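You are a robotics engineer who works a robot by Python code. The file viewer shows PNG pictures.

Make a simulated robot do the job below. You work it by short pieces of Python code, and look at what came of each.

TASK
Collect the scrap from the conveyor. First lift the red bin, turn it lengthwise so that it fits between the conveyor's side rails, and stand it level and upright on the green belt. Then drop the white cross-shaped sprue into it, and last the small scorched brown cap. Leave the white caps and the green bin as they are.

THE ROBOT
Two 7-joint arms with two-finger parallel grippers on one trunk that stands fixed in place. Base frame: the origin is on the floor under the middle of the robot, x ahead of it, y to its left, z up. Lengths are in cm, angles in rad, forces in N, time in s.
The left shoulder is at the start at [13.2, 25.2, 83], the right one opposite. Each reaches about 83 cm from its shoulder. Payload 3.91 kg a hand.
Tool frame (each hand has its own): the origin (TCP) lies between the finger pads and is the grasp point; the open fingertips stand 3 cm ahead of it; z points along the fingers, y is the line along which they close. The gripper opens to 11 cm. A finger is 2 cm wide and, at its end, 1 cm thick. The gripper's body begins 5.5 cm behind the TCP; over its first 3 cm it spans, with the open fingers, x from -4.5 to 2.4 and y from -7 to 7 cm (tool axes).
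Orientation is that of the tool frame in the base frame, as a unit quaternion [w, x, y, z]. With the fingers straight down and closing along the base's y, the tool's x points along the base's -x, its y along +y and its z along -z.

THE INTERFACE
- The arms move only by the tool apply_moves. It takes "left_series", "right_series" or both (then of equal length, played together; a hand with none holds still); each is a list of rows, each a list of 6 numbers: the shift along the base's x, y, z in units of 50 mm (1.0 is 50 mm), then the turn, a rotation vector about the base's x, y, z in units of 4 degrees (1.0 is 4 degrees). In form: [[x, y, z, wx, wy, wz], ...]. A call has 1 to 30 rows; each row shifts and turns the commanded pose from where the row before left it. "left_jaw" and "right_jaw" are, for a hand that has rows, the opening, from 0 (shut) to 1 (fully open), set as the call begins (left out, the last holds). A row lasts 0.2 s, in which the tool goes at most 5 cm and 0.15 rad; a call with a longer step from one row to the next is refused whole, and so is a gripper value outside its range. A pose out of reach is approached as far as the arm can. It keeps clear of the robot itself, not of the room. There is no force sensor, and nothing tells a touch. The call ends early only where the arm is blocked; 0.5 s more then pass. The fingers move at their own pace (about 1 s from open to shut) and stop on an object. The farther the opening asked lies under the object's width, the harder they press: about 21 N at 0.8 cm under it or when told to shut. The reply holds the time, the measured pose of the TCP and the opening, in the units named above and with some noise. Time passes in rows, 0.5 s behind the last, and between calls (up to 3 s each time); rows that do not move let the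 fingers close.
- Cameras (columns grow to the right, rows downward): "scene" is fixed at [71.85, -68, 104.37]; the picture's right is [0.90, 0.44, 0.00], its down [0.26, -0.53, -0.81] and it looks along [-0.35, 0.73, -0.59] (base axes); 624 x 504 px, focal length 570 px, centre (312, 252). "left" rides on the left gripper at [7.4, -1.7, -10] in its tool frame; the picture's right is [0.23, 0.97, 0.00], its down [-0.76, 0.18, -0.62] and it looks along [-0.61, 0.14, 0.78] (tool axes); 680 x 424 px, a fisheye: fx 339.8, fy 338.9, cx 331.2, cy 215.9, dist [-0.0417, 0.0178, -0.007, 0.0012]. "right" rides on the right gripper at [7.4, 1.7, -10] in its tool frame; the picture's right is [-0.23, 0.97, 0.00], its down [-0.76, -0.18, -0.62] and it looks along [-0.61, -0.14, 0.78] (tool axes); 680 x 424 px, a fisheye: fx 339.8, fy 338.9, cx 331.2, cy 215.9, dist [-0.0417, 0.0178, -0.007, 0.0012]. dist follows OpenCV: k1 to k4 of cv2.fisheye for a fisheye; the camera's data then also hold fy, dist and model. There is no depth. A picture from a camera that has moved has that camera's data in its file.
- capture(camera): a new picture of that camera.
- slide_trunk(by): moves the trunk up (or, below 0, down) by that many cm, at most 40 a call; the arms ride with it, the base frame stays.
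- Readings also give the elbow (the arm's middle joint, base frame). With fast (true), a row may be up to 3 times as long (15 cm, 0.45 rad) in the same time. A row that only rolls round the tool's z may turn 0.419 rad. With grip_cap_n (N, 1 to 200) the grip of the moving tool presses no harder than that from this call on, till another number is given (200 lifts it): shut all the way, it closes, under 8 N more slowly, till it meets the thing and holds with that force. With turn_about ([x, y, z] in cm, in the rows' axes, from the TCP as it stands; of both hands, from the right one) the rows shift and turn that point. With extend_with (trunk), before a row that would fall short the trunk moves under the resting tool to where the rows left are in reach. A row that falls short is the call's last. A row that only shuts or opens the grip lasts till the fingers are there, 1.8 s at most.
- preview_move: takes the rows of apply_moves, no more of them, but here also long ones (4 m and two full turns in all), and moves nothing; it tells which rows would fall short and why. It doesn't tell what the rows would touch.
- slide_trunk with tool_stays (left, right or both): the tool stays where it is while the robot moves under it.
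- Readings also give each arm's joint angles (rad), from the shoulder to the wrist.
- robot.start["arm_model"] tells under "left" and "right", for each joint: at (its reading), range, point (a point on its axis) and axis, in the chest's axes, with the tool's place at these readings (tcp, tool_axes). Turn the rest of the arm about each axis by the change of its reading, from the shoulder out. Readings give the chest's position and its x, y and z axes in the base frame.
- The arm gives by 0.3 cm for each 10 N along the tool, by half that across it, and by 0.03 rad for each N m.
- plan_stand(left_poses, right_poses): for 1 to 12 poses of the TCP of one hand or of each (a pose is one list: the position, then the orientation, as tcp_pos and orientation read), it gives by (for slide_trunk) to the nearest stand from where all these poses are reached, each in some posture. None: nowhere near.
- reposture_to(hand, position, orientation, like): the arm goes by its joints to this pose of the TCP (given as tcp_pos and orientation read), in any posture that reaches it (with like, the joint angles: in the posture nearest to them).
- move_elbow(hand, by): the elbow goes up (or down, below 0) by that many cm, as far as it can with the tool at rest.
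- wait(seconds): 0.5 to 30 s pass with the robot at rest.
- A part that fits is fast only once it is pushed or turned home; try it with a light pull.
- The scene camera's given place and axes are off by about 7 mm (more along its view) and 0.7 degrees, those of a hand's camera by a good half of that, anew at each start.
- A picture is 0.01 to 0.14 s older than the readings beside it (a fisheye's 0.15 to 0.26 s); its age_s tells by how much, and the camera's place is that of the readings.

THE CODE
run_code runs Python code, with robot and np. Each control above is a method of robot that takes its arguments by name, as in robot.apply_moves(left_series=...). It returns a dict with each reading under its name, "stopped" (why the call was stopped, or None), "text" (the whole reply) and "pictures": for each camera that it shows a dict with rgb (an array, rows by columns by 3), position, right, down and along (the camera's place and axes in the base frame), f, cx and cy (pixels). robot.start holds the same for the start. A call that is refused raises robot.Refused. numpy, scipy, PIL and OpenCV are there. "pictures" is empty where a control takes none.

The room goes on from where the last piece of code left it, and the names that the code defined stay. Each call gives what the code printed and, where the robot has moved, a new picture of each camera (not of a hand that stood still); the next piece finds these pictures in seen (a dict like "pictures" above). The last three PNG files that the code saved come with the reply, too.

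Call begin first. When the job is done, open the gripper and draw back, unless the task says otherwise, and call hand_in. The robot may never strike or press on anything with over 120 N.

Request:
begin()

```text
The code runs in /workdir/runs/start0.
t: 0.0
left_tcp_pos: [42.96, 41.62, 72.08]
left_orientation: [0.001, 0.0, 1.0, 0.0]
left_opening: 11.01
left_joint angles: [0.344, 1.653, 0.665, 2.183, -1.381, 1.71, -2.471]
left_elbow: [17.49, 58.29, 86.14]
right_tcp_pos: [46.62, 0.69, 68.05]
right_orientation: [0.001, 0.0, 1.0, -0.001]
right_opening: 11.0
right_joint angles: [2.19, 0.199, -1.279, 1.888, -1.646, 1.866, -1.489]
right_elbow: [46.21, -29.17, 78.39]
trunk travel left (down, up): [-10.0, 41.4]
chest position: [11.8, 0.06, 84.39]
chest axes: [[0.7084, -0.0003, -0.7059], [0.0004, 1.0, 0.0], [0.7059, -0.0003, 0.7084]]
at 0 s; pictures: scene, right, left
```

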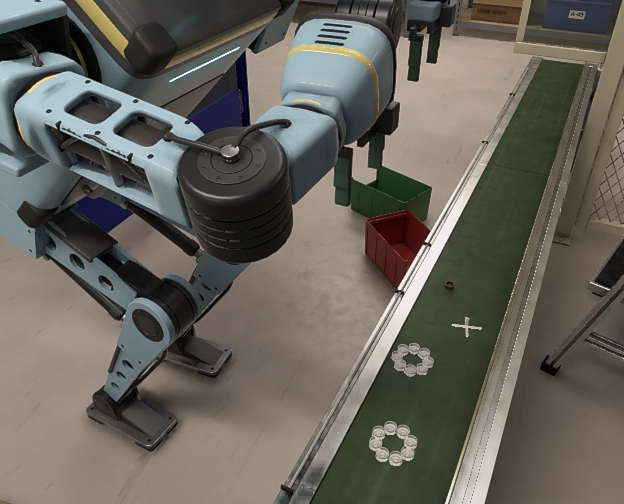

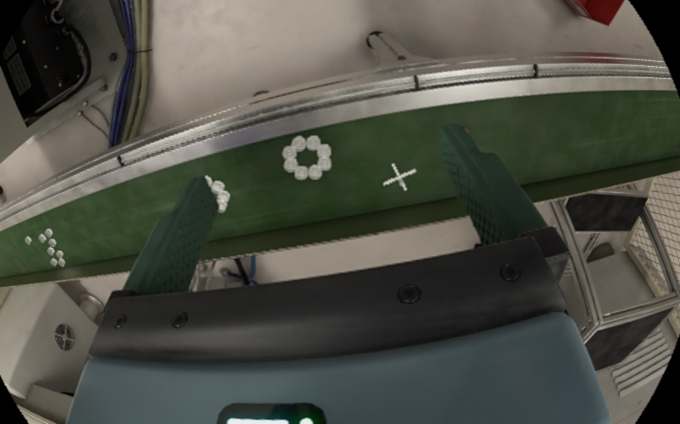

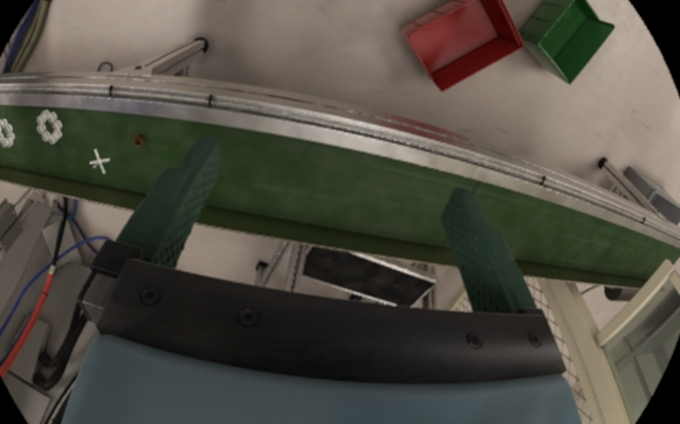

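```python
import cv2, json
from PIL import Image
S=robot.start
print(S.keys())
for k,v in S['pictures'].items():
    print(k,{a:(b if a!='rgb' else b.shape) for a,b in v.items()})
print(S['arm_model'])
def up(img,box,s,name):
    x0,y0,x1,y1=box
    im=Image.fromarray(img[y0:y1,x0:x1]).resize(((x1-x0)*s,(y1-y0)*s),Image.BICUBIC)
    im.save(name)
up(S['pictures']['scene']['rgb'],(320,140,520,360),5,'a.png')
up(S['pictures']['left']['rgb'],(380,0,640,130),5,'b.png')
up(S['pictures']['scene']['rgb'],(0,0,624,504),2,'c.png')
```

```text
dict_keys(['stopped', 'text', 't', 'left_tcp_pos', 'left_orientation', 'left_opening', 'left_joint angles', 'left_elbow', 'right_tcp_pos', 'right_orientation', 'right_opening', 'right_joint angles', 'right_elbow', 'trunk travel left (down, up)', 'chest position', 'chest axes', 'pictures', 'arm_model'])
scene {'position': array([ 71.85, -68.  , 104.37]), 'right': array([0.8996, 0.4367, 0.    ]), 'down': array([ 0.2555, -0.5263, -0.811 ]), 'along': array([-0.3542,  0.7295, -0.5851]), 'f': 570.3, 'cx': 312.0, 'cy': 252.0, 'age_s': 0.072, 'rgb': (504, 624, 3)}
right {'position': array([39.27,  2.32, 78.17]), 'right': array([ 2.280e-01,  9.737e-01, -1.000e-04]), 'down': array([ 0.7614, -0.1782,  0.6233]), 'along': array([ 0.6068, -0.1421, -0.782 ]), 'f': 339.8, 'cx': 331.2, 'cy': 215.9, 'fy': 338.9, 'dist': array([-0.0417,  0.0178, -0.007 ,  0.0012]), 'model': 'fisheye', 'age_s': 0.197, 'rgb': (424, 680, 3)}
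left {'position': array([35.57, 40.12, 81.95]), 'right': array([-0.227 ,  0.9739,  0.0026]), 'down': array([0.7623, 0.176 , 0.6228]), 'along': array([ 0.6061,  0.1433, -0.7824]), 'f': 339.8, 'cx': 331.2, 'cy': 215.9, 'fy': 338.9, 'dist': array([-0.0417,  0.0178, -0.007 ,  0.0012]), 'model': 'fisheye', 'age_s': 0.222, 'rgb': (424, 680, 3)}
{'left': {'at': [0.34313, 1.65265, 0.66584, 2.18411, -1.37986, 1.7099, -2.47156], 'range': [[-1.15192, 2.96706], [-0.40143, 2.56563], [-2.56563, 2.56563], [0.03491, 2.51327], [-2.86234, 2.86234], [-2.00713, 2.00713], [-3.00197, 3.00197]], 'point': [[2.0, 18.2, 0.0], [2.0, 25.2, 0.0], [1.73, 35.15, 0.77], [2.69, 58.22, 5.09], [7.98, 54.53, 13.09], [17.42, 41.68, 26.59], [21.31, 41.68, 22.69]], 'axis': [[0.0, -1.0, 0.0], [0.9417, 0.0, 0.3365], [0.0275, -0.9967, -0.0769], [0.8454, 0.0642, -0.5302], [-0.452, 0.615, -0.6461], [0.4398, 0.7838, 0.4383], [-0.7058, -0.0001, 0.7084]], 'slides': [False, False, False, False, False, False, False], 'tcp': [30.84, 41.68, 13.13], 'tool_axes': [[-0.7084, 0.0, -0.7058], [-0.0001, 1.0, 0.0], [0.7058, 0.0001, -0.7084]]}, 'right': {'at': [2.19109, 0.19967, -1.27915, 1.8881, -1.64672, 1.86506, -1.48789], 'range': [[-1.15192, 2.96706], [-0.40143, 2.56563], [-2.56563, 2.56563], [0.03491, 2.51327], [-2.86234, 2.86234], [-2.00713, 2.00713], [-3.00197, 3.00197]], 'point': [[2.0, -18.2, 0.0], [2.0, -25.2, 0.0], [9.96, -27.18, 5.69], [28.5, -28.98, 19.99], [28.2, -19.29, 23.41], [22.75, 0.63, 26.53], [26.64, 0.63, 22.64]], 'axis': [[0.0, -1.0, 0.0], [0.5813, 0.0, -0.8137], [0.7975, -0.1983, 0.5698], [-0.6032, -0.2818, 0.7462], [-0.2608, 0.9538, 0.1494], [-0.7059, -0.0828, -0.7035], [0.7059, -0.0002, -0.7083]], 'slides': [False, False, False, False, False, False, False], 'tcp': [36.17, 0.63, 13.07], 'tool_axes': [[-0.7083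, -0.0001, -0.7059], [0.0001, 1.0, -0.0002], [0.7059, -0.0002, -0.7083]]}}
at 0 s; pictures: a.png, b.png, c.png
```

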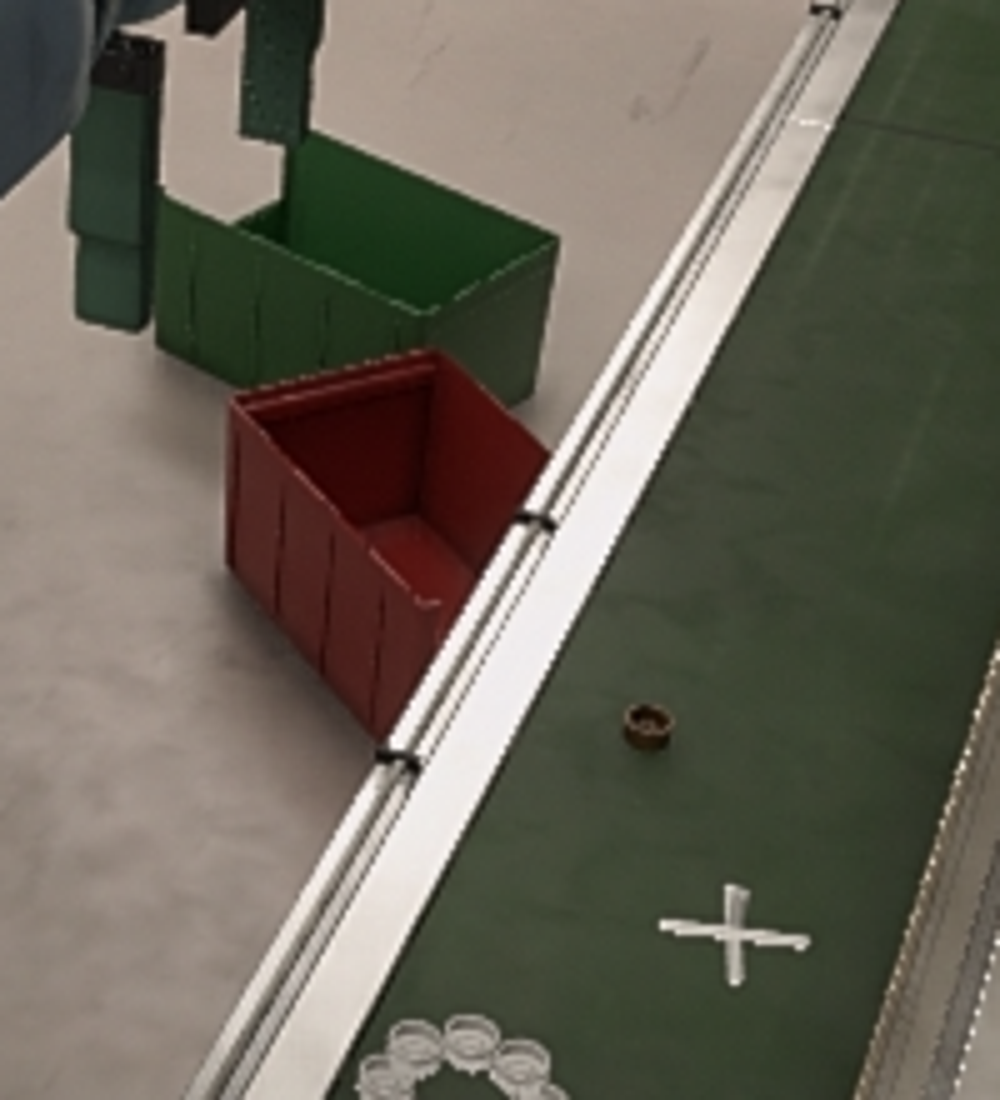

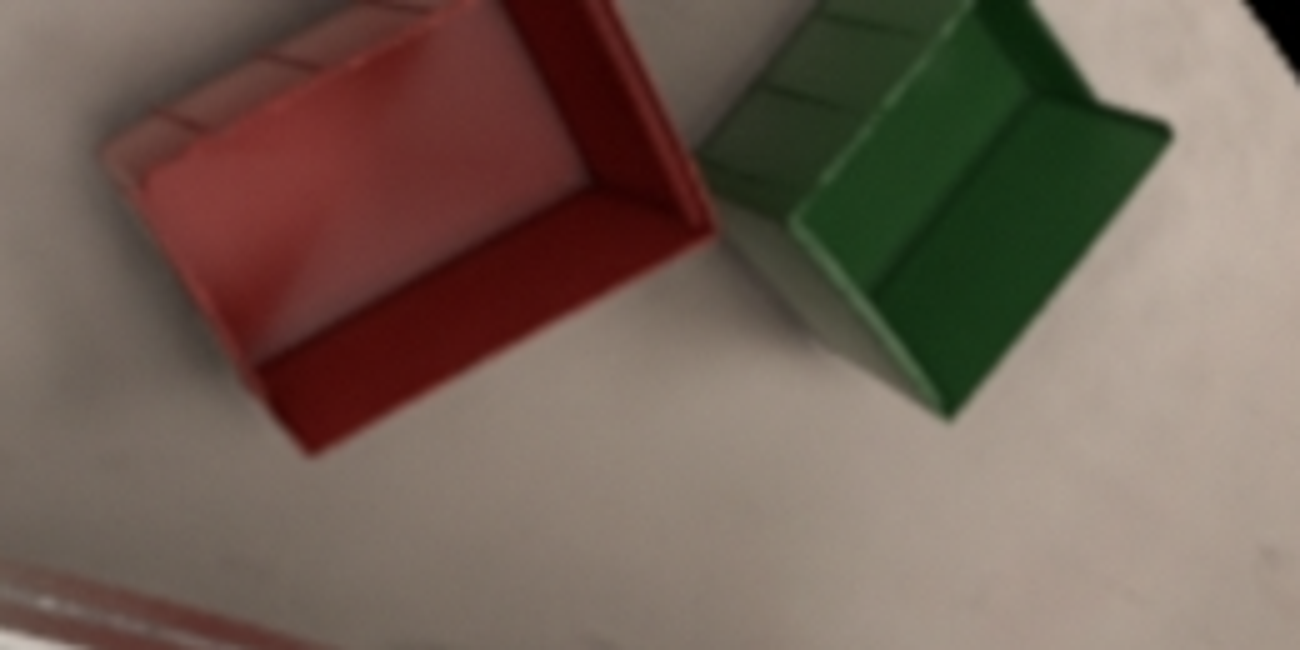

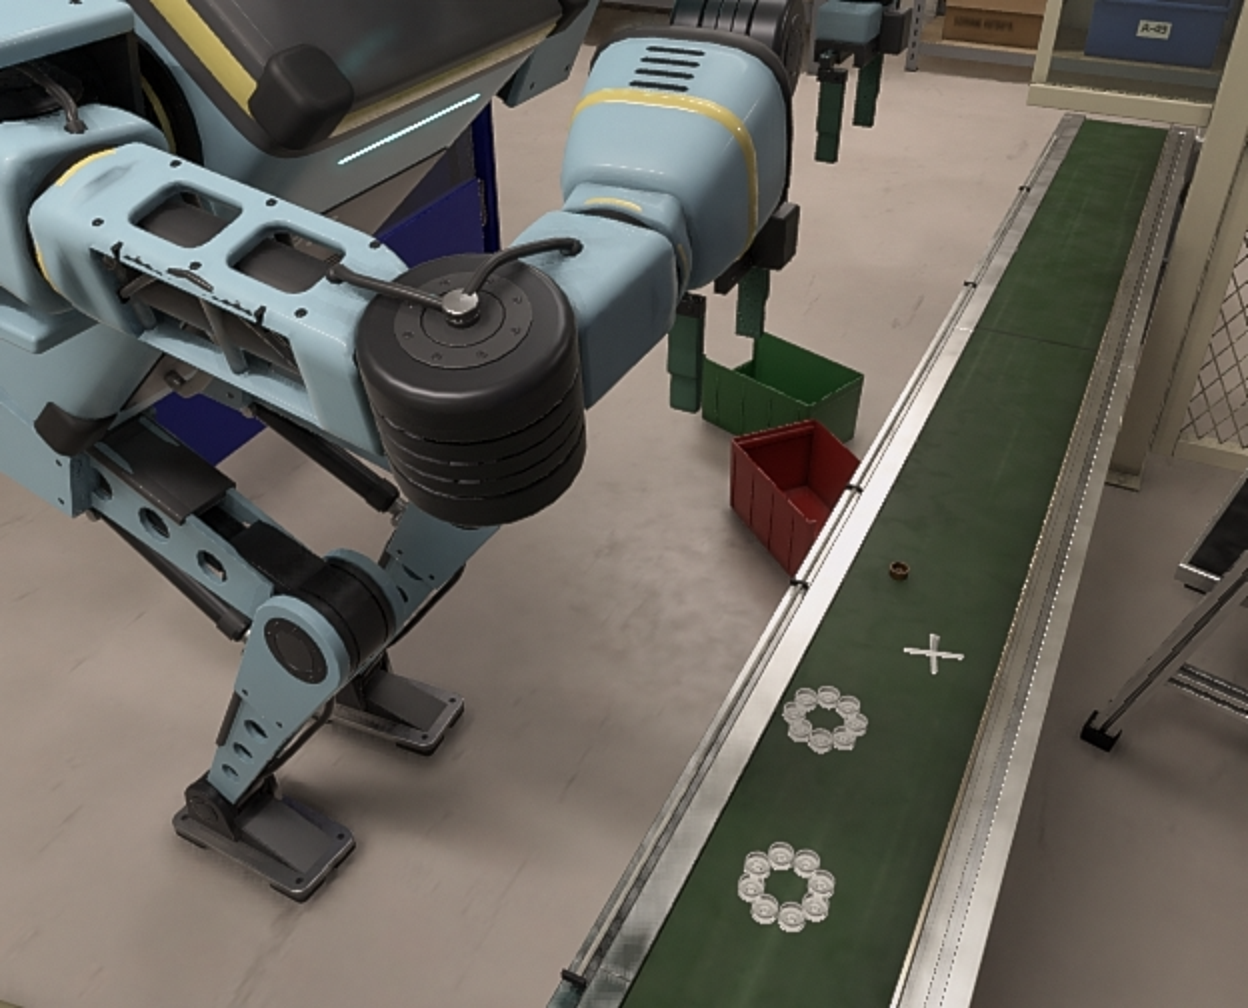

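```python
from scipy.spatial.transform import Rotation as Rot
np.set_printoptions(precision=2,suppress=True,linewidth=150)
def ray(c,u,v):
    if c.get('model')=='fisheye':
        x=(u-c['cx'])/c['f']; y=(v-c['cy'])/c['fy']
        td=np.hypot(x,y); k=c['dist']; t=td
        for _ in range(20):
            f=t*(1+k[0]*t**2+k[1]*t**4+k[2]*t**6+k[3]*t**8)-td
            df=1+3*k[0]*t**2+5*k[1]*t**4+7*k[2]*t**6+9*k[3]*t**8
            t-=f/df
        s=np.sin(t)/max(td,1e-9)
        d=np.array([x*s,y*s,np.cos(t)])
    else:
        d=np.array([(u-c['cx'])/c['f'],(v-c['cy'])/c['f'],1.]); d/=np.linalg.norm(d)
    w=d[0]*np.array(c['right'])+d[1]*np.array(c['down'])+d[2]*np.array(c['along'])
    return np.array(c['position'],float),w/np.linalg.norm(w)
def proj(c,P):
    P=np.array(P,float)-c['position']
    x,y,z=P@c['right'],P@c['down'],P@c['along']
    if c.get('model')=='fisheye':
        r=np.hypot(x,y); t=np.arctan2(r,z); k=c['dist']
        td=t*(1+k[0]*t**2+k[1]*t**4+k[2]*t**6+k[3]*t**8)
        return np.array([c['cx']+c['f']*td*x/r,c['cy']+c['fy']*td*y/r])
    return np.array([c['cx']+c['f']*x/z,c['cy']+c['f']*y/z])
def onz(c,u,v,z):
    o,d=ray(c,u,v); return o+d*(z-o[2])/d[2]
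def tri(obs):
    A=np.zeros((3,3));b=np.zeros(3);R=[]
    for c,u,v in obs:
        o,d=ray(c,u,v);M=np.eye(3)-np.outer(d,d);A+=M;b+=M@o;R.append((o,M))
    P=np.linalg.solve(A,b)
    return P,np.array([np.linalg.norm(M@(P-o)) for o,M in R])
P0=S['pictures'];sc=P0['scene'];L0=P0['left'];R0=P0['right']
print('sprue',tri([(sc,467,327),(L0,99,161),(R0,399.5,177)]))
print('cap',tri([(sc,449.5,285.5),(L0,139.5,140.5)]))
print('ring',tri([(sc,412.5,360),(L0,49,127),(R0,307,158)]))
# bin
print('red rim back far',tri([(sc,320+437/5,140+352/5),(L0,380+715/5,232/5)]))
print('green rim',tri([(sc,320+557/5,140+238/5),(L0,380+948/5,420/5)]))
print('green rim',tri([(sc,320+428/5,140+315/5),(L0,380+793/5,220/5)]))
print('red floor',onz(sc,320+230/5,140+567/5,0),onz(sc,320+375/5,140+738/5,0),onz(L0,380+105/5,155/5,0),onz(L0,380+595/5,187/5,0),onz(L0,380+258/5,372/5,0))
```

```text
sprue (array([65.27,  6.1 , 38.9 ]), array([0.69, 0.81, 0.18]))
cap (array([59.93, 15.44, 39.19]), array([0.83, 0.83]))
ring (array([59.51, -5.42, 39.18]), array([0.69, 0.88, 0.25]))
red rim back far (array([31.96, 85.5 ,  8.65]), array([0.69, 0.69]))
green rim (array([ 34.64, 103.77,   8.52]), array([0.82, 0.82]))
green rim (array([29.66, 89.79,  8.44]), array([0.4, 0.4]))
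red floor [24.14 68.81  0.  ] [37.81 56.81  0.  ] [40.77 58.5   0.  ] [32.99 83.43  0.  ] [49.2  69.31  0.  ]
at 0 s; pictures: none, as the robot has not moved
```

```python
for (u,v) in [(314,504),(541,62),(450,250),(447,504),(582,64)]:
    print((u,v),onz(sc,u,v,38.8))
print('clamps',tri([(sc,400,292),(R0,416,82),(L0,111,90)]),tri([(sc,427,244),(R0,536,70),(L0,211,100)]),tri([(sc,287,488),(R0,121,160)]))
def quat(Rm):
    q=Rot.from_matrix(Rm).as_quat(); return [float(q[3]),float(q[0]),float(q[1]),float(q[2])]
def Rq(q):
    return Rot.from_quat([q[1],q[2],q[3],q[0]]).as_matrix()
Rdown=np.array([[-1,0,0],[0,1,0],[0,0,-1.]])
def Rz(a): return Rot.from_euler('z',a,degrees=True).as_matrix()
for p in [(35,62,10),(35,70,10),(30,65,8),(28,78,10),(40,75,10)]:
    for a in [0,45,-45,90]:
        try:
            r=robot.plan_stand(left_poses=[list(p)+quat(Rz(a)@Rdown)])
            print(p,a,r['text'])
        except Exception as e: print(p,a,e)
```

```text
(314, 504) [ 55.3  -33.36  38.8 ]
(541, 62) [ 55.59 156.92  38.8 ]
(450, 250) [56.38 26.26 38.8 ]
(447, 504) [ 69.88 -26.28  38.8 ]
(582, 64) [ 69.27 161.    38.8 ]
clamps (array([52.2 ,  9.97, 38.65]), array([0.59, 0.17, 0.73])) (array([52.18, 27.04, 38.6 ]), array([0.67, 0.06, 0.73])) (array([ 51.63, -33.12,  39.28]), array([0.14, 0.14]))
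(35, 62, 10) 0 by: None
(35, 62, 10) 45 by: None
(35, 62, 10) -45 by: None
(35, 62, 10) 90 by: None
(35, 70, 10) 0 by: None
(35, 70, 10) 45 by: None
(35, 70, 10) -45 by: None
(35, 70, 10) 90 by: None
(30, 65, 8) 0 by: None
(30, 65, 8) 45 by: None
(30, 65, 8) -45 by: None
(30, 65, 8) 90 by: None
(28, 78, 10) 0 by: None
(28, 78, 10) 45 by: None
(28, 78, 10) -45 by: None
(28, 78, 10) 90 by: None
(40, 75, 10) 0 by: None
(40, 75, 10) 45 by: None
(40, 75, 10) -45 by: None
(40, 75, 10) 90 by: None
at 0 s; pictures: scene
```

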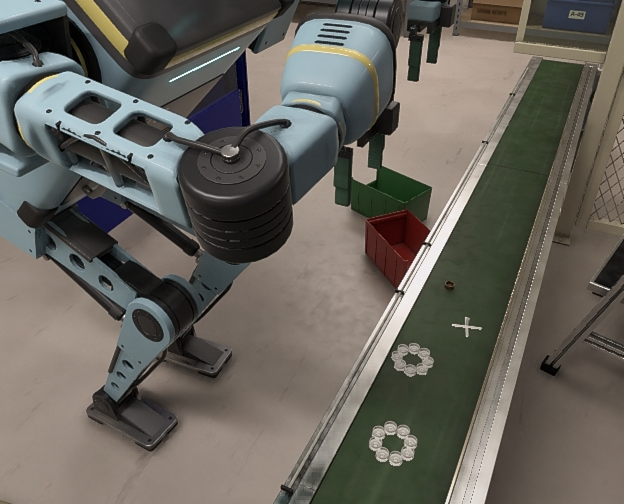

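```python
def Rx(a): return Rot.from_euler('x',a,degrees=True).as_matrix()
def Ry(a): return Rot.from_euler('y',a,degrees=True).as_matrix()
import time
t0=time.time()
for p in [(35,60,20),(35,60,15),(35,55,12),(30,60,12),(25,68,12),(35,60,10)]:
    out=[]
    for tilt in [0,15,30,45]:
        r=robot.plan_stand(left_poses=[list(p)+quat(Rx(tilt)@Rdown)])
        out.append(r['text'])
    print(p,out)
print(time.time()-t0)
```

```text
(35, 60, 20) ['by: -10.0', 'by: -10.0', 'by: -10.0', 'by: -10.0']
(35, 60, 15) ['by: -10.0', 'by: -10.0', 'by: -10.0', 'by: -10.0']
(35, 55, 12) ['by: -10.0', 'by: -10.0', 'by: -10.0', 'by: -10.0']
(30, 60, 12) ['by: -10.0', 'by: -10.0', 'by: -10.0', 'by: -10.0']
(25, 68, 12) ['by: None', 'by: -10.0', 'by: -10.0', 'by: -10.0']
(35, 60, 10) ['by: -10.0', 'by: -10.0', 'by: -10.0', 'by: -10.0']
1.6434311866760254
at 0 s; pictures: scene
```

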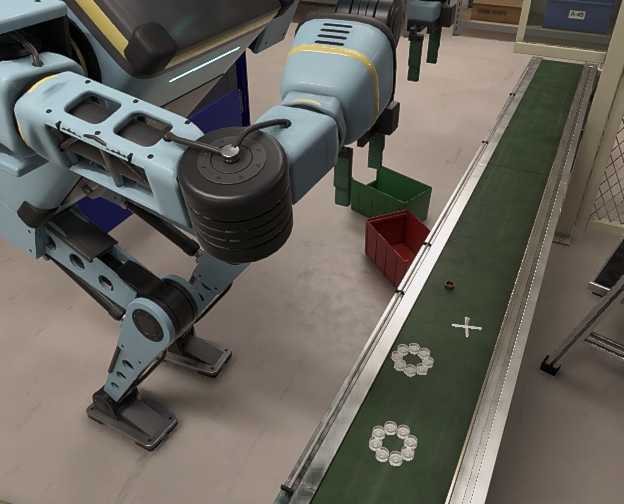

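```python
state=dict(S)
def upd(r):
    global state
    for k,v in r.items():
        if k!='pictures': state[k]=v
    return r
def pose(h): return np.array(state[h+'_tcp_pos'],float),Rq(state[h+'_orientation'])
def rows_to(p0,Ra,p1,Rb,v=3.0,w=0.10,ease=True):
    dp=np.array(p1,float)-p0; rv=Rot.from_matrix(Rb@Ra.T).as_rotvec()
    n=int(max(1,np.ceil(np.linalg.norm(dp)/v),np.ceil(np.linalg.norm(rv)/w)))
    wts=np.ones(n)
    if ease and n>=3: wts=np.r_[0.5,np.ones(n-1),0.5]
    wts/=wts.sum()
    return [list(map(float,np.r_[dp/5*a,np.degrees(rv)/4*a])) for a in wts]
def brief(h):
    p,Rm=pose(h)
    print(h,'t',state['t'],'pos',p,'z',Rm[:,2].round(3).tolist(),'y',Rm[:,1].round(3).tolist(),'open',state[h+'_opening'],'stopped',state.get('stopped'),'\n   q',state[h+'_joint angles'],'elbow',state[h+'_elbow'],'trunk',state['trunk travel left (down, up)'])
def go(h,p1=None,Rb=None,jaw=None,v=3.0,w=0.10,quiet=False,**kw):
    p0,Ra=pose(h)
    if p1 is None:p1=p0
    if Rb is None:Rb=Ra
    rows=rows_to(p0,Ra,p1,Rb,v,w)
    for i in range(0,len(rows),30):
        a={h+'_series':rows[i:i+30]}
        if jaw is not None:a[h+'_jaw']=jaw
        r=upd(robot.apply_moves(**a,**kw))
        if r['stopped']: print('STOPPED',r['text']);break
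    if not quiet: brief(h)
    return r
def prev(h,p1,Rb=None):
    p0,Ra=pose(h)
    if Rb is None:Rb=Ra
    rows=rows_to(p0,Ra,p1,Rb,4.5,0.14,False)
    r=robot.preview_move(**{h+'_series':rows}); print(r['text']); return r
def cap(c):
    r=robot.capture(camera=c); upd(r); return r['pictures'][c]
Rl=Ry(25)@Rdown
print(Rl)
prev('left',(36,62,55),Rl)
```

```text
[[-0.91  0.   -0.42]
 [ 0.    1.    0.  ]
 [ 0.42  0.   -0.91]]
left hand would fall short: row 6, 7 (row 6: joint 7 at its end (1 is at the shoulder); short by 2.3 cm and 0.035 rad; another posture of the arm reaches the last pose; with extend_with the robot looks for a place from which the rows are in reach)
at 0 s; pictures: scene
```

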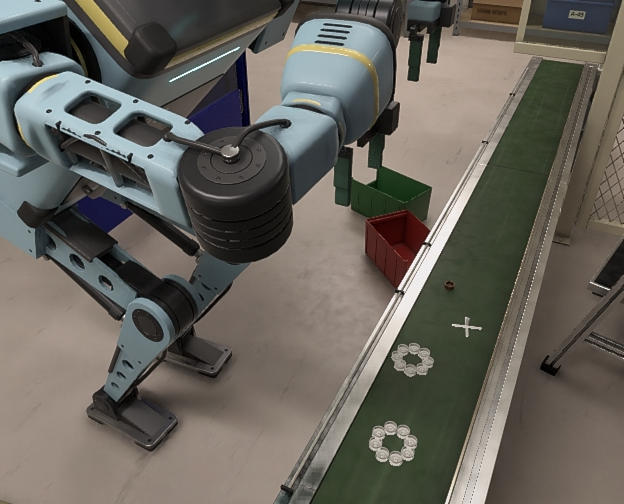

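```python
AM=S['arm_model']
def chest(st=None):
    st=st or state
    return np.array(st['chest position'],float),np.array(st['chest axes'],float).T
def fk(h,q,ch=None,pts=False):
    m=AM[h]; T=np.eye(4); P=[]
    for i in range(7):
        a=np.array(m['axis'][i]);a/=np.linalg.norm(a);p=np.array(m['point'][i])
        P.append(T[:3,:3]@p+T[:3,3])
        Rr=Rot.from_rotvec(a*(q[i]-m['at'][i])).as_matrix()
        Ti=np.eye(4);Ti[:3,:3]=Rr;Ti[:3,3]=p-Rr@p
        T=T@Ti
    p=T[:3,:3]@np.array(m['tcp'])+T[:3,3];Rm=T[:3,:3]@np.array(m['tool_axes']).T
    c,C=ch or chest()
    if pts: return c+C@p,C@Rm,np.array([c+C@x for x in P])
    return c+C@p,C@Rm
print(fk('left',state['left_joint angles'],pts=True))
Rl=Rz(75)@Rdown
prev('left',(34,55,52),Rl)
```

```text
(array([42.96, 41.77, 71.93]), array([[-1., -0.,  0.],
       [-0.,  1.,  0.],
       [-0.,  0., -1.]]), array([[13.22, 18.26, 82.98],
       [13.23, 25.26, 82.98],
       [13.58, 35.21, 83.72],
       [17.32, 58.28, 86.11],
       [26.72, 54.59, 88.04],
       [42.95, 41.75, 90.94],
       [42.95, 41.76, 85.43]]))
every row is in reach
at 0 s; pictures: scene
```

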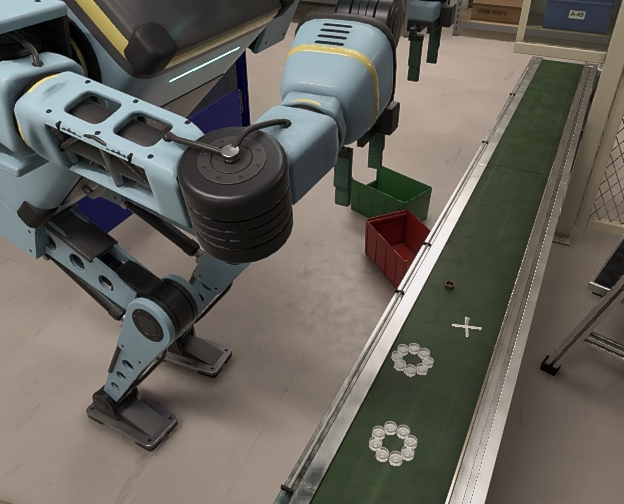

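```python
go('left',(34,55,52),Rl)
robot.wait(seconds=0.5)
L1=cap('left'); sc1=cap('scene')
up(L1['rgb'],(140,0,560,260),3,'a.png')
```

```text
left t 3.4 pos [33.79 55.07 51.84] z [-0.004, -0.005, -1.0] y [-0.966, 0.258, 0.002] open 11.01 stopped None 
   q [0.021, 0.979, 0.74, 2.049, -1.988, 1.667, -1.784] elbow [3.1, 53.74, 69.37] trunk [-10.0, 41.4]
at 4 s; pictures: scene, left, a.png
```

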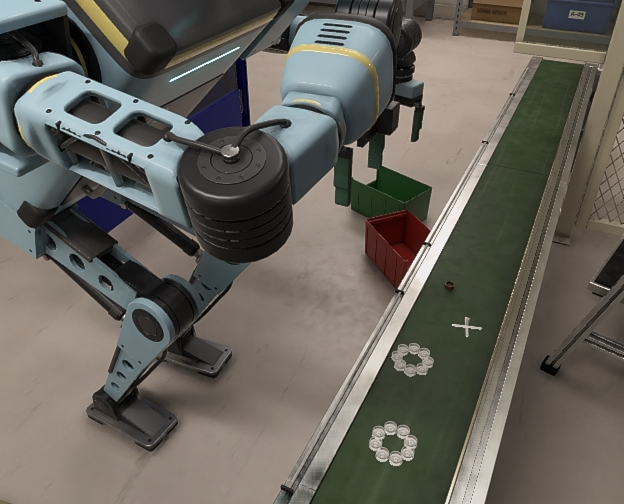

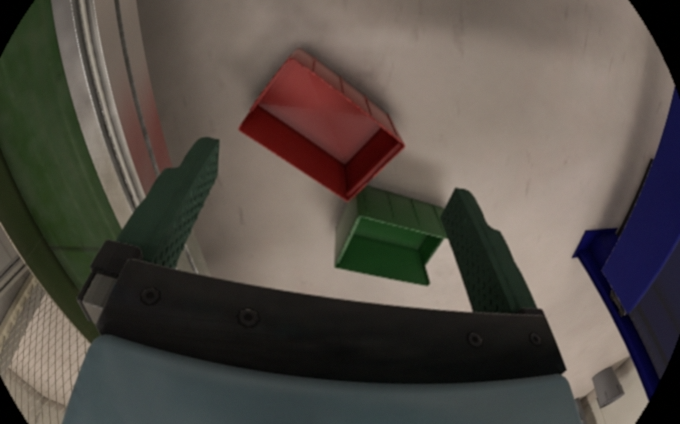

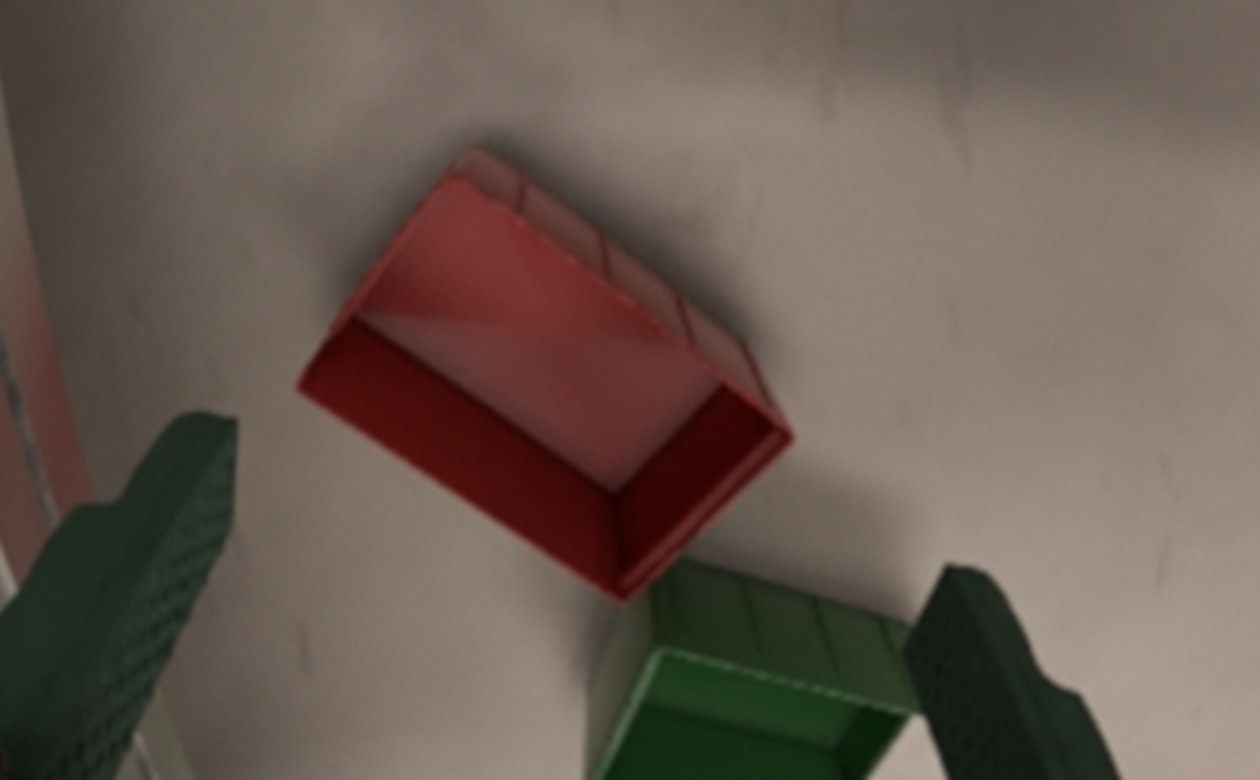

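```python
prev('left',(20,62,45),Rz(45)@Rdown)
go('left',(22,60,45),Rz(45)@Rdown)
robot.wait(seconds=0.5)
L2=cap('left')
up(L2['rgb'],(140,0,560,260),3,'a.png')
```

```text
every row is in reach
left t 5.9 pos [22.15 59.96 44.94] z [0.001, 0.003, -1.0] y [-0.706, 0.708, 0.001] open 11.01 stopped None 
   q [-0.298, 0.742, 0.871, 1.965, -2.04, 1.4, -2.625] elbow [-6.16, 49.36, 70.5] trunk [-10.0, 41.4]
at 6 s; pictures: scene, left, a.png
```

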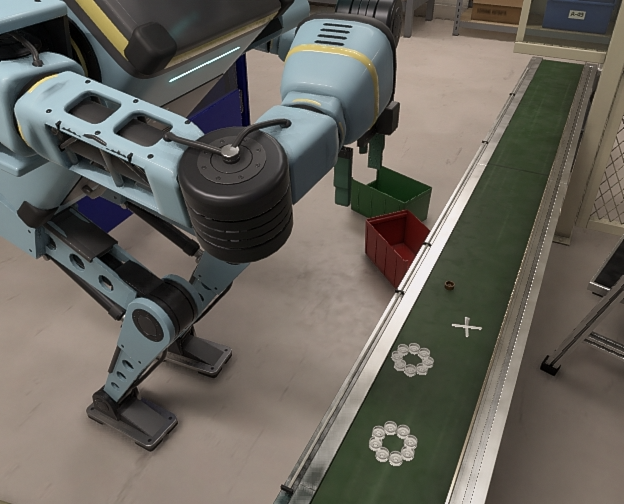

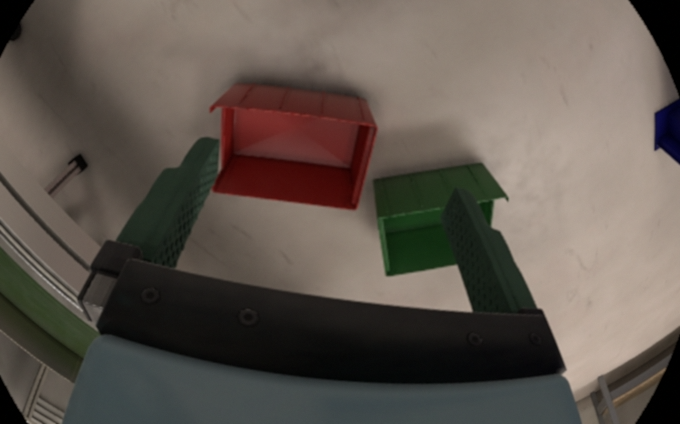

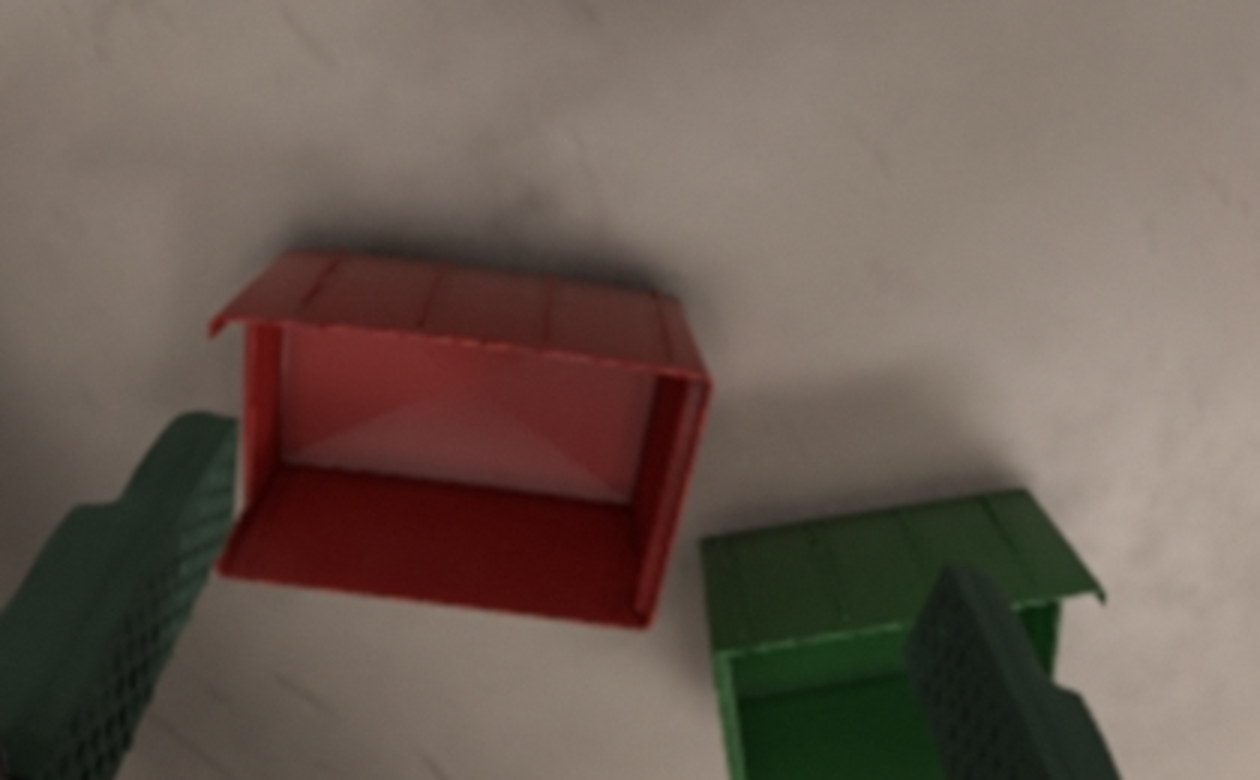

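```python
def A3(c,x,y): return (c,140+x/3-0.33,y/3-0.33)
def B5(x,y): return (L0,380+x/5-0.4,y/5-0.4)
def S5(x,y): return (sc,320+x/5-0.4,140+y/5-0.4)
pts={
'back far':[A3(L1,622,603),A3(L2,648,628),B5(715,235)],
'back near':[A3(L1,794,437),A3(L2,711,380)],
'front far':[A3(L1,297,386),A3(L2,218,573),B5(311,458)],
'front near':[A3(L1,452,176),A3(L2,209,327)],
'floor front near':[A3(L1,477,145),A3(L2,290,251),B5(104,153)],
'in floor back far':[A3(L1,615,492),A3(L2,634,506),B5(595,187)],
'in floor front far':[A3(L1,354,316),A3(L2,279,464),B5(257,372)],
'green rim':[A3(L1,660,650),A3(L2,718,657),B5(793,220)],
'green floor':[A3(L1,688,556),A3(L2,701,540)],
}
B={}
for k,o in pts.items():
    B[k],e=tri(o); print(k,B[k],e)
print(onz(*A3(L2,678,297),0),onz(*A3(L2,290,251),0))
print(np.linalg.norm(B['back far']-B['back near']),np.linalg.norm(B['back far']-B['front far']),np.linalg.norm(B['front near']-B['back near']))
print(proj(sc,B['back far']),S5(437,352)[1:],proj(sc,B['back near']),S5(230,400)[1:])
```

```text
back far [32.33 83.96 11.6 ] [0.47 0.01 0.48]
back near [22.48 72.07 13.23] [0.03 0.03]
front far [49.83 68.56 11.71] [0.49 0.12 0.42]
front near [39.62 57.29 13.7 ] [0.2 0.2]
floor front near [40.16 58.22 -0.84] [0.52 0.1  0.57]
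in floor back far [32.36 83.68 -1.09] [0.61 0.08 0.56]
in floor front far [48.53 68.39  1.21] [0.47 0.16 0.49]
green rim [29.88 87.39 12.06] [0.37 0.01 0.37]
green floor [27.68 81.78  9.71] [0.14 0.14]
[23.   72.44  0.  ] [39.8  58.06  0.  ]
15.51664772760464 23.315805308867894 22.63630481331457
[410.06 204.78] (407.0, 210.0) [367.24 211.06] (365.6, 219.6)
at 6 s; pictures: none, as the robot has not moved
```

```python
print('blue',onz(L1,575,256,0),onz(L1,588,231,0),onz(sc,110,235,0),onz(sc,75,215,0), onz(L2,655,112,0),onz(L2,657,150,0))
print(tri([(L1,575,256),(L2,655,150)]),tri([(L1,588,231),(L2,655,112)]))
a=np.array([39.7,57.6]);b=np.array([22.7,72.2]);u=(b-a)/np.linalg.norm(b-a);print(u,np.degrees(np.arctan2(u[1],u[0])))
ang=np.degrees(np.arctan2(u[1],u[0]))
for s in [0.5,0.4,0.3]:
  for z in [12.5,11.5,10.5]:
    p=a+(b-a)*s; out=[]
    for tilt in [0,-10,-20,10]:
        Rg=Rz(ang)@Ry(tilt)@Rdown
        r=robot.plan_stand(left_poses=[[p[0],p[1],z]+quat(Rg)])
        out.append(r['text'])
    print(s,p,z,out)
```

```text
blue [-45.63 117.06   0.  ] [-45.67 106.01   0.  ] [-54.76  41.87   0.  ] [-74.1   46.11   0.  ] [-43.64 104.97   0.  ] [-44.93 117.65   0.  ]
(array([-32.62, 105.63,  10.08]), array([0.07, 0.07])) (array([-33.19,  96.55,   9.51]), array([0.35, 0.35]))
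[-0.76  0.65] 139.34323995168938
0.5 [31.2 64.9] 12.5 ['by: -10.0', 'by: -10.0', 'by: -10.0', 'by: None']
0.5 [31.2 64.9] 11.5 ['by: None', 'by: -10.0', 'by: -10.0', 'by: None']
0.5 [31.2 64.9] 10.5 ['by: None', 'by: None', 'by: None', 'by: None']
0.4 [32.9  63.44] 12.5 ['by: -10.0', 'by: -10.0', 'by: -10.0', 'by: -10.0']
0.4 [32.9  63.44] 11.5 ['by: -10.0', 'by: -10.0', 'by: -10.0', 'by: None']
0.4 [32.9  63.44] 10.5 ['by: None', 'by: -10.0', 'by: None', 'by: None']
0.3 [34.6  61.98] 12.5 ['by: -10.0', 'by: -10.0', 'by: -10.0', 'by: -10.0']
0.3 [34.6  61.98] 11.5 ['by: -10.0', 'by: -10.0', 'by: -10.0', 'by: None']
0.3 [34.6  61.98] 10.5 ['by: -10.0', 'by: -10.0', 'by: None', 'by: None']
at 6 s; pictures: scene
```

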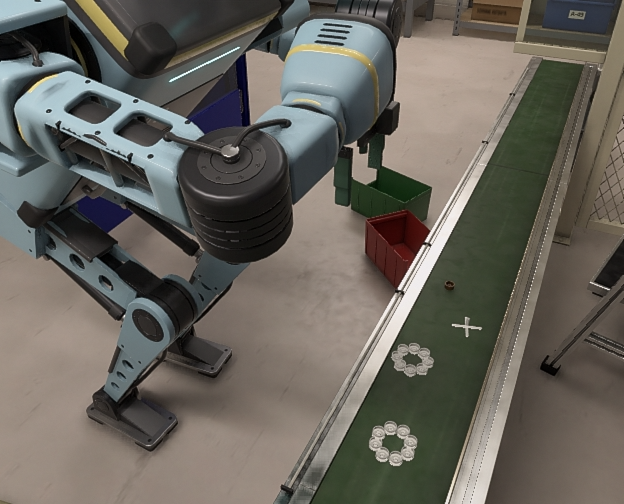

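```python
r=upd(robot.slide_trunk(by=-10)); print(r['text'])
```

```text
t: 8.1
left_tcp_pos: [22.17, 60.06, 35.0]
left_orientation: [0.002, -0.383, 0.924, 0.0]
left_opening: 11.01
left_joint angles: [-0.559, 0.862, 0.867, 1.957, -1.927, 1.103, -2.55]
left_elbow: [-3.48, 51.62, 68.71]
right_tcp_pos: [46.77, 0.63, 58.21]
right_orientation: [0.001, 0.0, 1.0, -0.001]
right_opening: 11.0
right_joint angles: [2.197, 0.197, -1.285, 1.963, -1.669, 1.871, -1.419]
right_elbow: [48.1, -28.63, 68.18]
trunk travel left (down, up): [0.0, 51.4]
chest position: [14.19, -0.04, 75.77]
chest axes: [[0.6747, 0.0, -0.7381], [0.0, 1.0, 0.0], [0.7381, 0.0, 0.6747]]
at 8 s; pictures: scene, right, left
```

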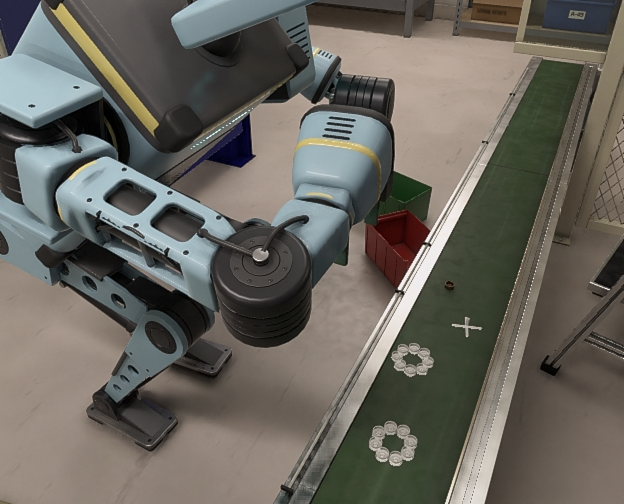

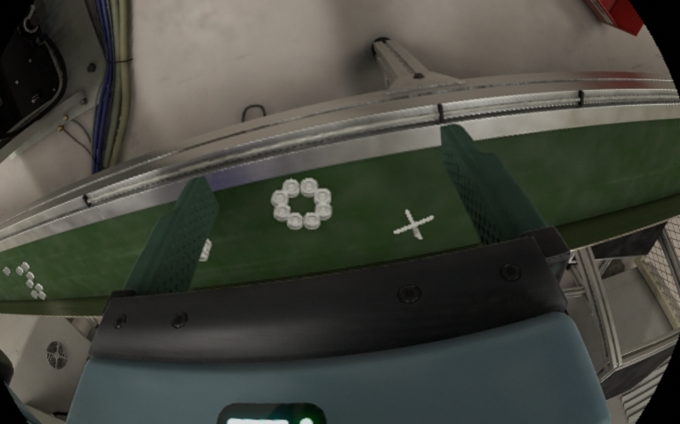

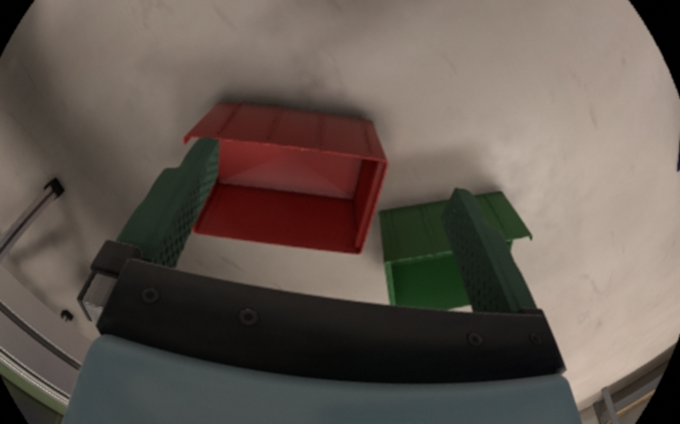

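```python
L3=seen['left']; R1=seen['right']
prev('right',(62,5,60),Rz(80)@Rdown)
go('right',(62,5,60),Rz(80)@Rdown)
robot.wait(seconds=0.5)
R2=cap('right')
up(R2['rgb'],(120,0,560,300),3,'a.png')
```

```text
right hand would fall short: row 9, 10 (row 9: joint 7 at its end (1 is at the shoulder); short by 0.8 cm and 0.07 rad; another posture of the arm reaches the last pose; with extend_with the robot looks for a place from which the rows are in reach)
right t 11.1 pos [59.72  4.26 59.65] z [-0.002, -0.001, -1.0] y [-0.923, 0.384, 0.001] open 11.0 stopped None 
   q [2.403, 0.061, -1.435, 1.372, -1.592, 1.709, -3.009] elbow [49.13, -24.18, 74.34] trunk [0.0, 51.4]
at 12 s; pictures: scene, right, a.png
```

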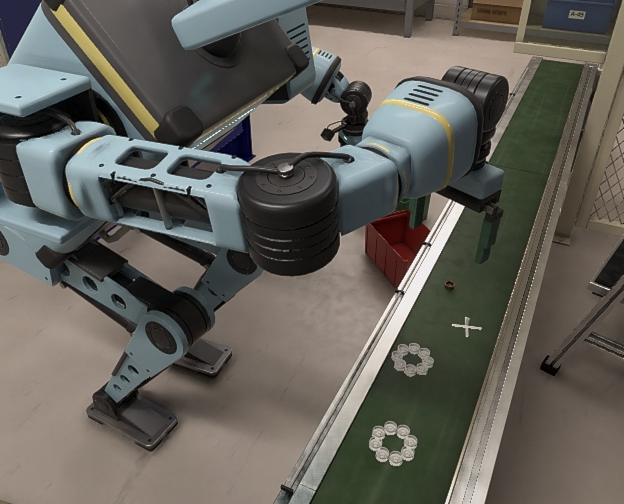

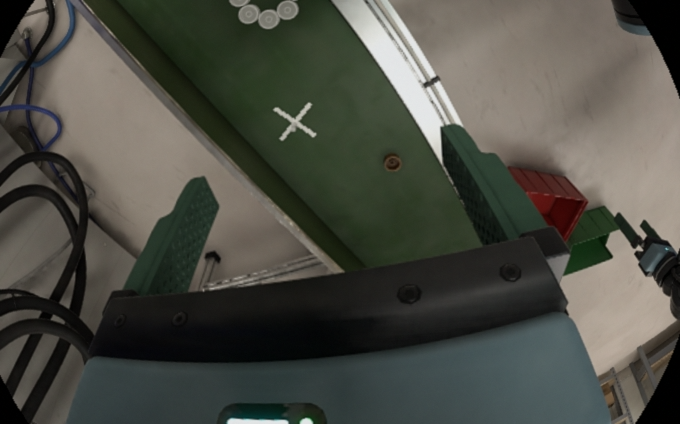

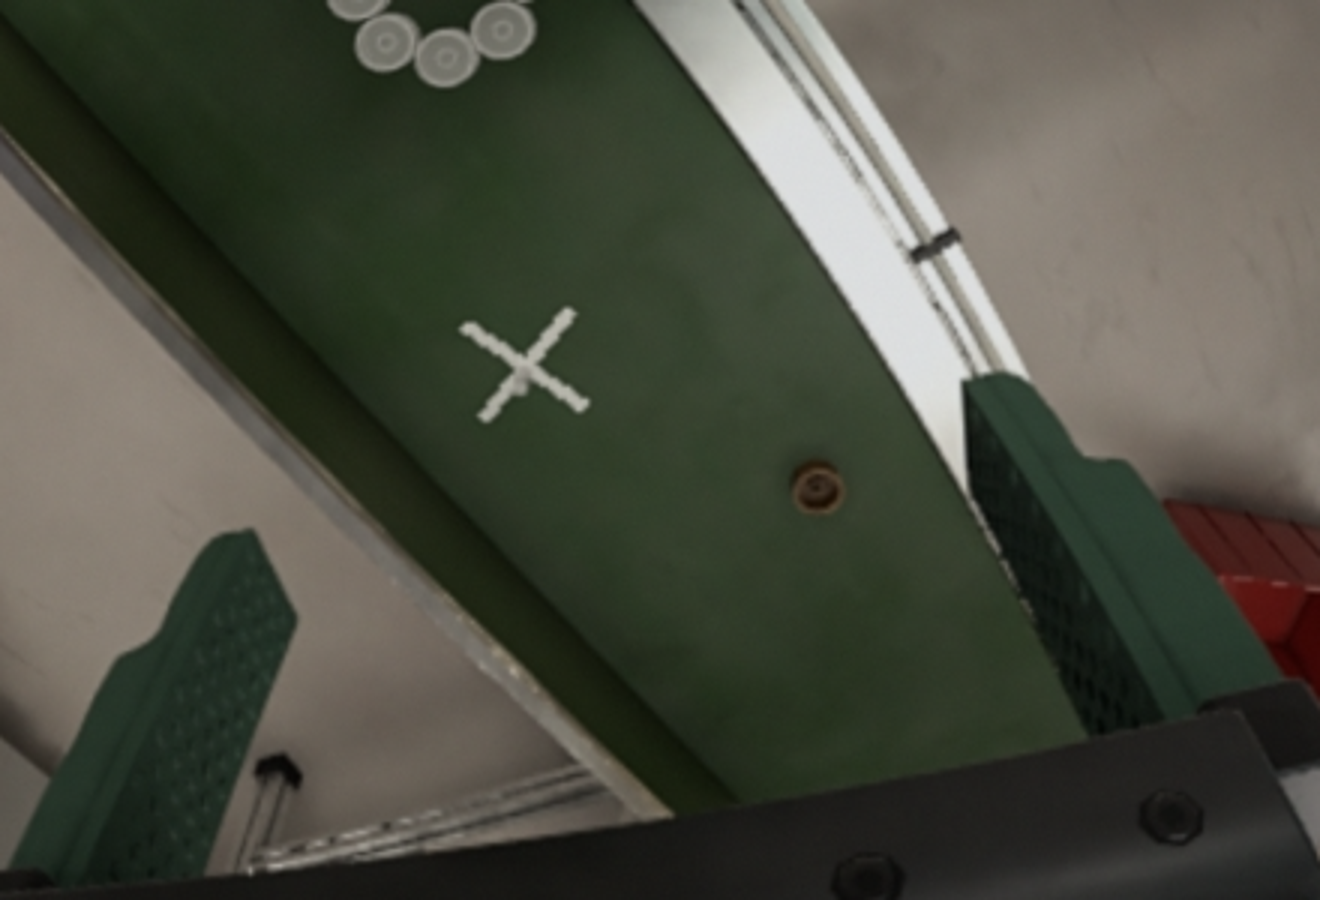

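```python
def C3(c,x,y): return (c,120+x/3-0.33,y/3-0.33)
print('sprue',tri([(R0,399.5,177),(R1,413.5,223.5),C3(R2,526,367)]),tri([(L0,99,161),(R0,399.5,177),(R1,413.5,223.5),C3(R2,526,367)]))
print('cap',tri([(L0,139.5,140.5),C3(R2,818,488)]),tri([(sc,449.5,285.5),(L0,139.5,140.5),C3(R2,818,488)]))
print('clamp',tri([(R0,416,82),(R1,441,113),C3(R2,935,245)]))
def xz(c,u,v,zs=(38,39,40,41,42,43)):
    return np.array([onz(c,u,v,z)[0] for z in zs]),onz(c,u,v,39)[1].round(1)
for n,(x,y) in {'near belt':(800,232),'near belt2':(640,5),'near top':(870,205),'far belt':(400,430),'far belt2':(100,105),'far top in':(300,440),'far top out':(285,455)}.items(): print(n,xz(*C3(R2,x,y)))
up(R0['rgb'],(280,50,440,260),6,'a.png')
up(sc['rgb'],(360,290,540,400),7,'b.png')
```

```text
sprue (array([65.09,  6.06, 39.25]), array([0.19, 0.2 , 0.39])) (array([65.61,  6.2 , 38.73]), array([0.54, 0.35, 0.29, 0.41]))
cap (array([60.16, 15.8 , 39.61]), array([0.36, 0.36])) (array([59.88, 15.58, 39.27]), array([0.88, 0.79, 0.19]))
clamp (array([52.04,  9.88, 39.38]), array([0.25, 0.13, 0.33]))
near belt (array([55.62, 55.6 , 55.58, 55.57, 55.55, 55.53]), np.float64(7.7))
near belt2 (array([55.47, 55.45, 55.44, 55.43, 55.42, 55.41]), np.float64(-1.0))
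near top (array([53.2 , 53.26, 53.31, 53.37, 53.43, 53.49]), np.float64(8.1))
far belt (array([70.73, 70.24, 69.74, 69.25, 68.76, 68.27]), np.float64(5.7))
far belt2 (array([70.71, 70.22, 69.73, 69.24, 68.75, 68.25]), np.float64(-10.0))
far top in (array([73.94, 73.35, 72.75, 72.16, 71.57, 70.98]), np.float64(3.7))
far top out (array([74.84, 74.22, 73.6 , 72.98, 72.36, 71.73]), np.float64(3.8))
at 12 s; pictures: a.png, b.png
```

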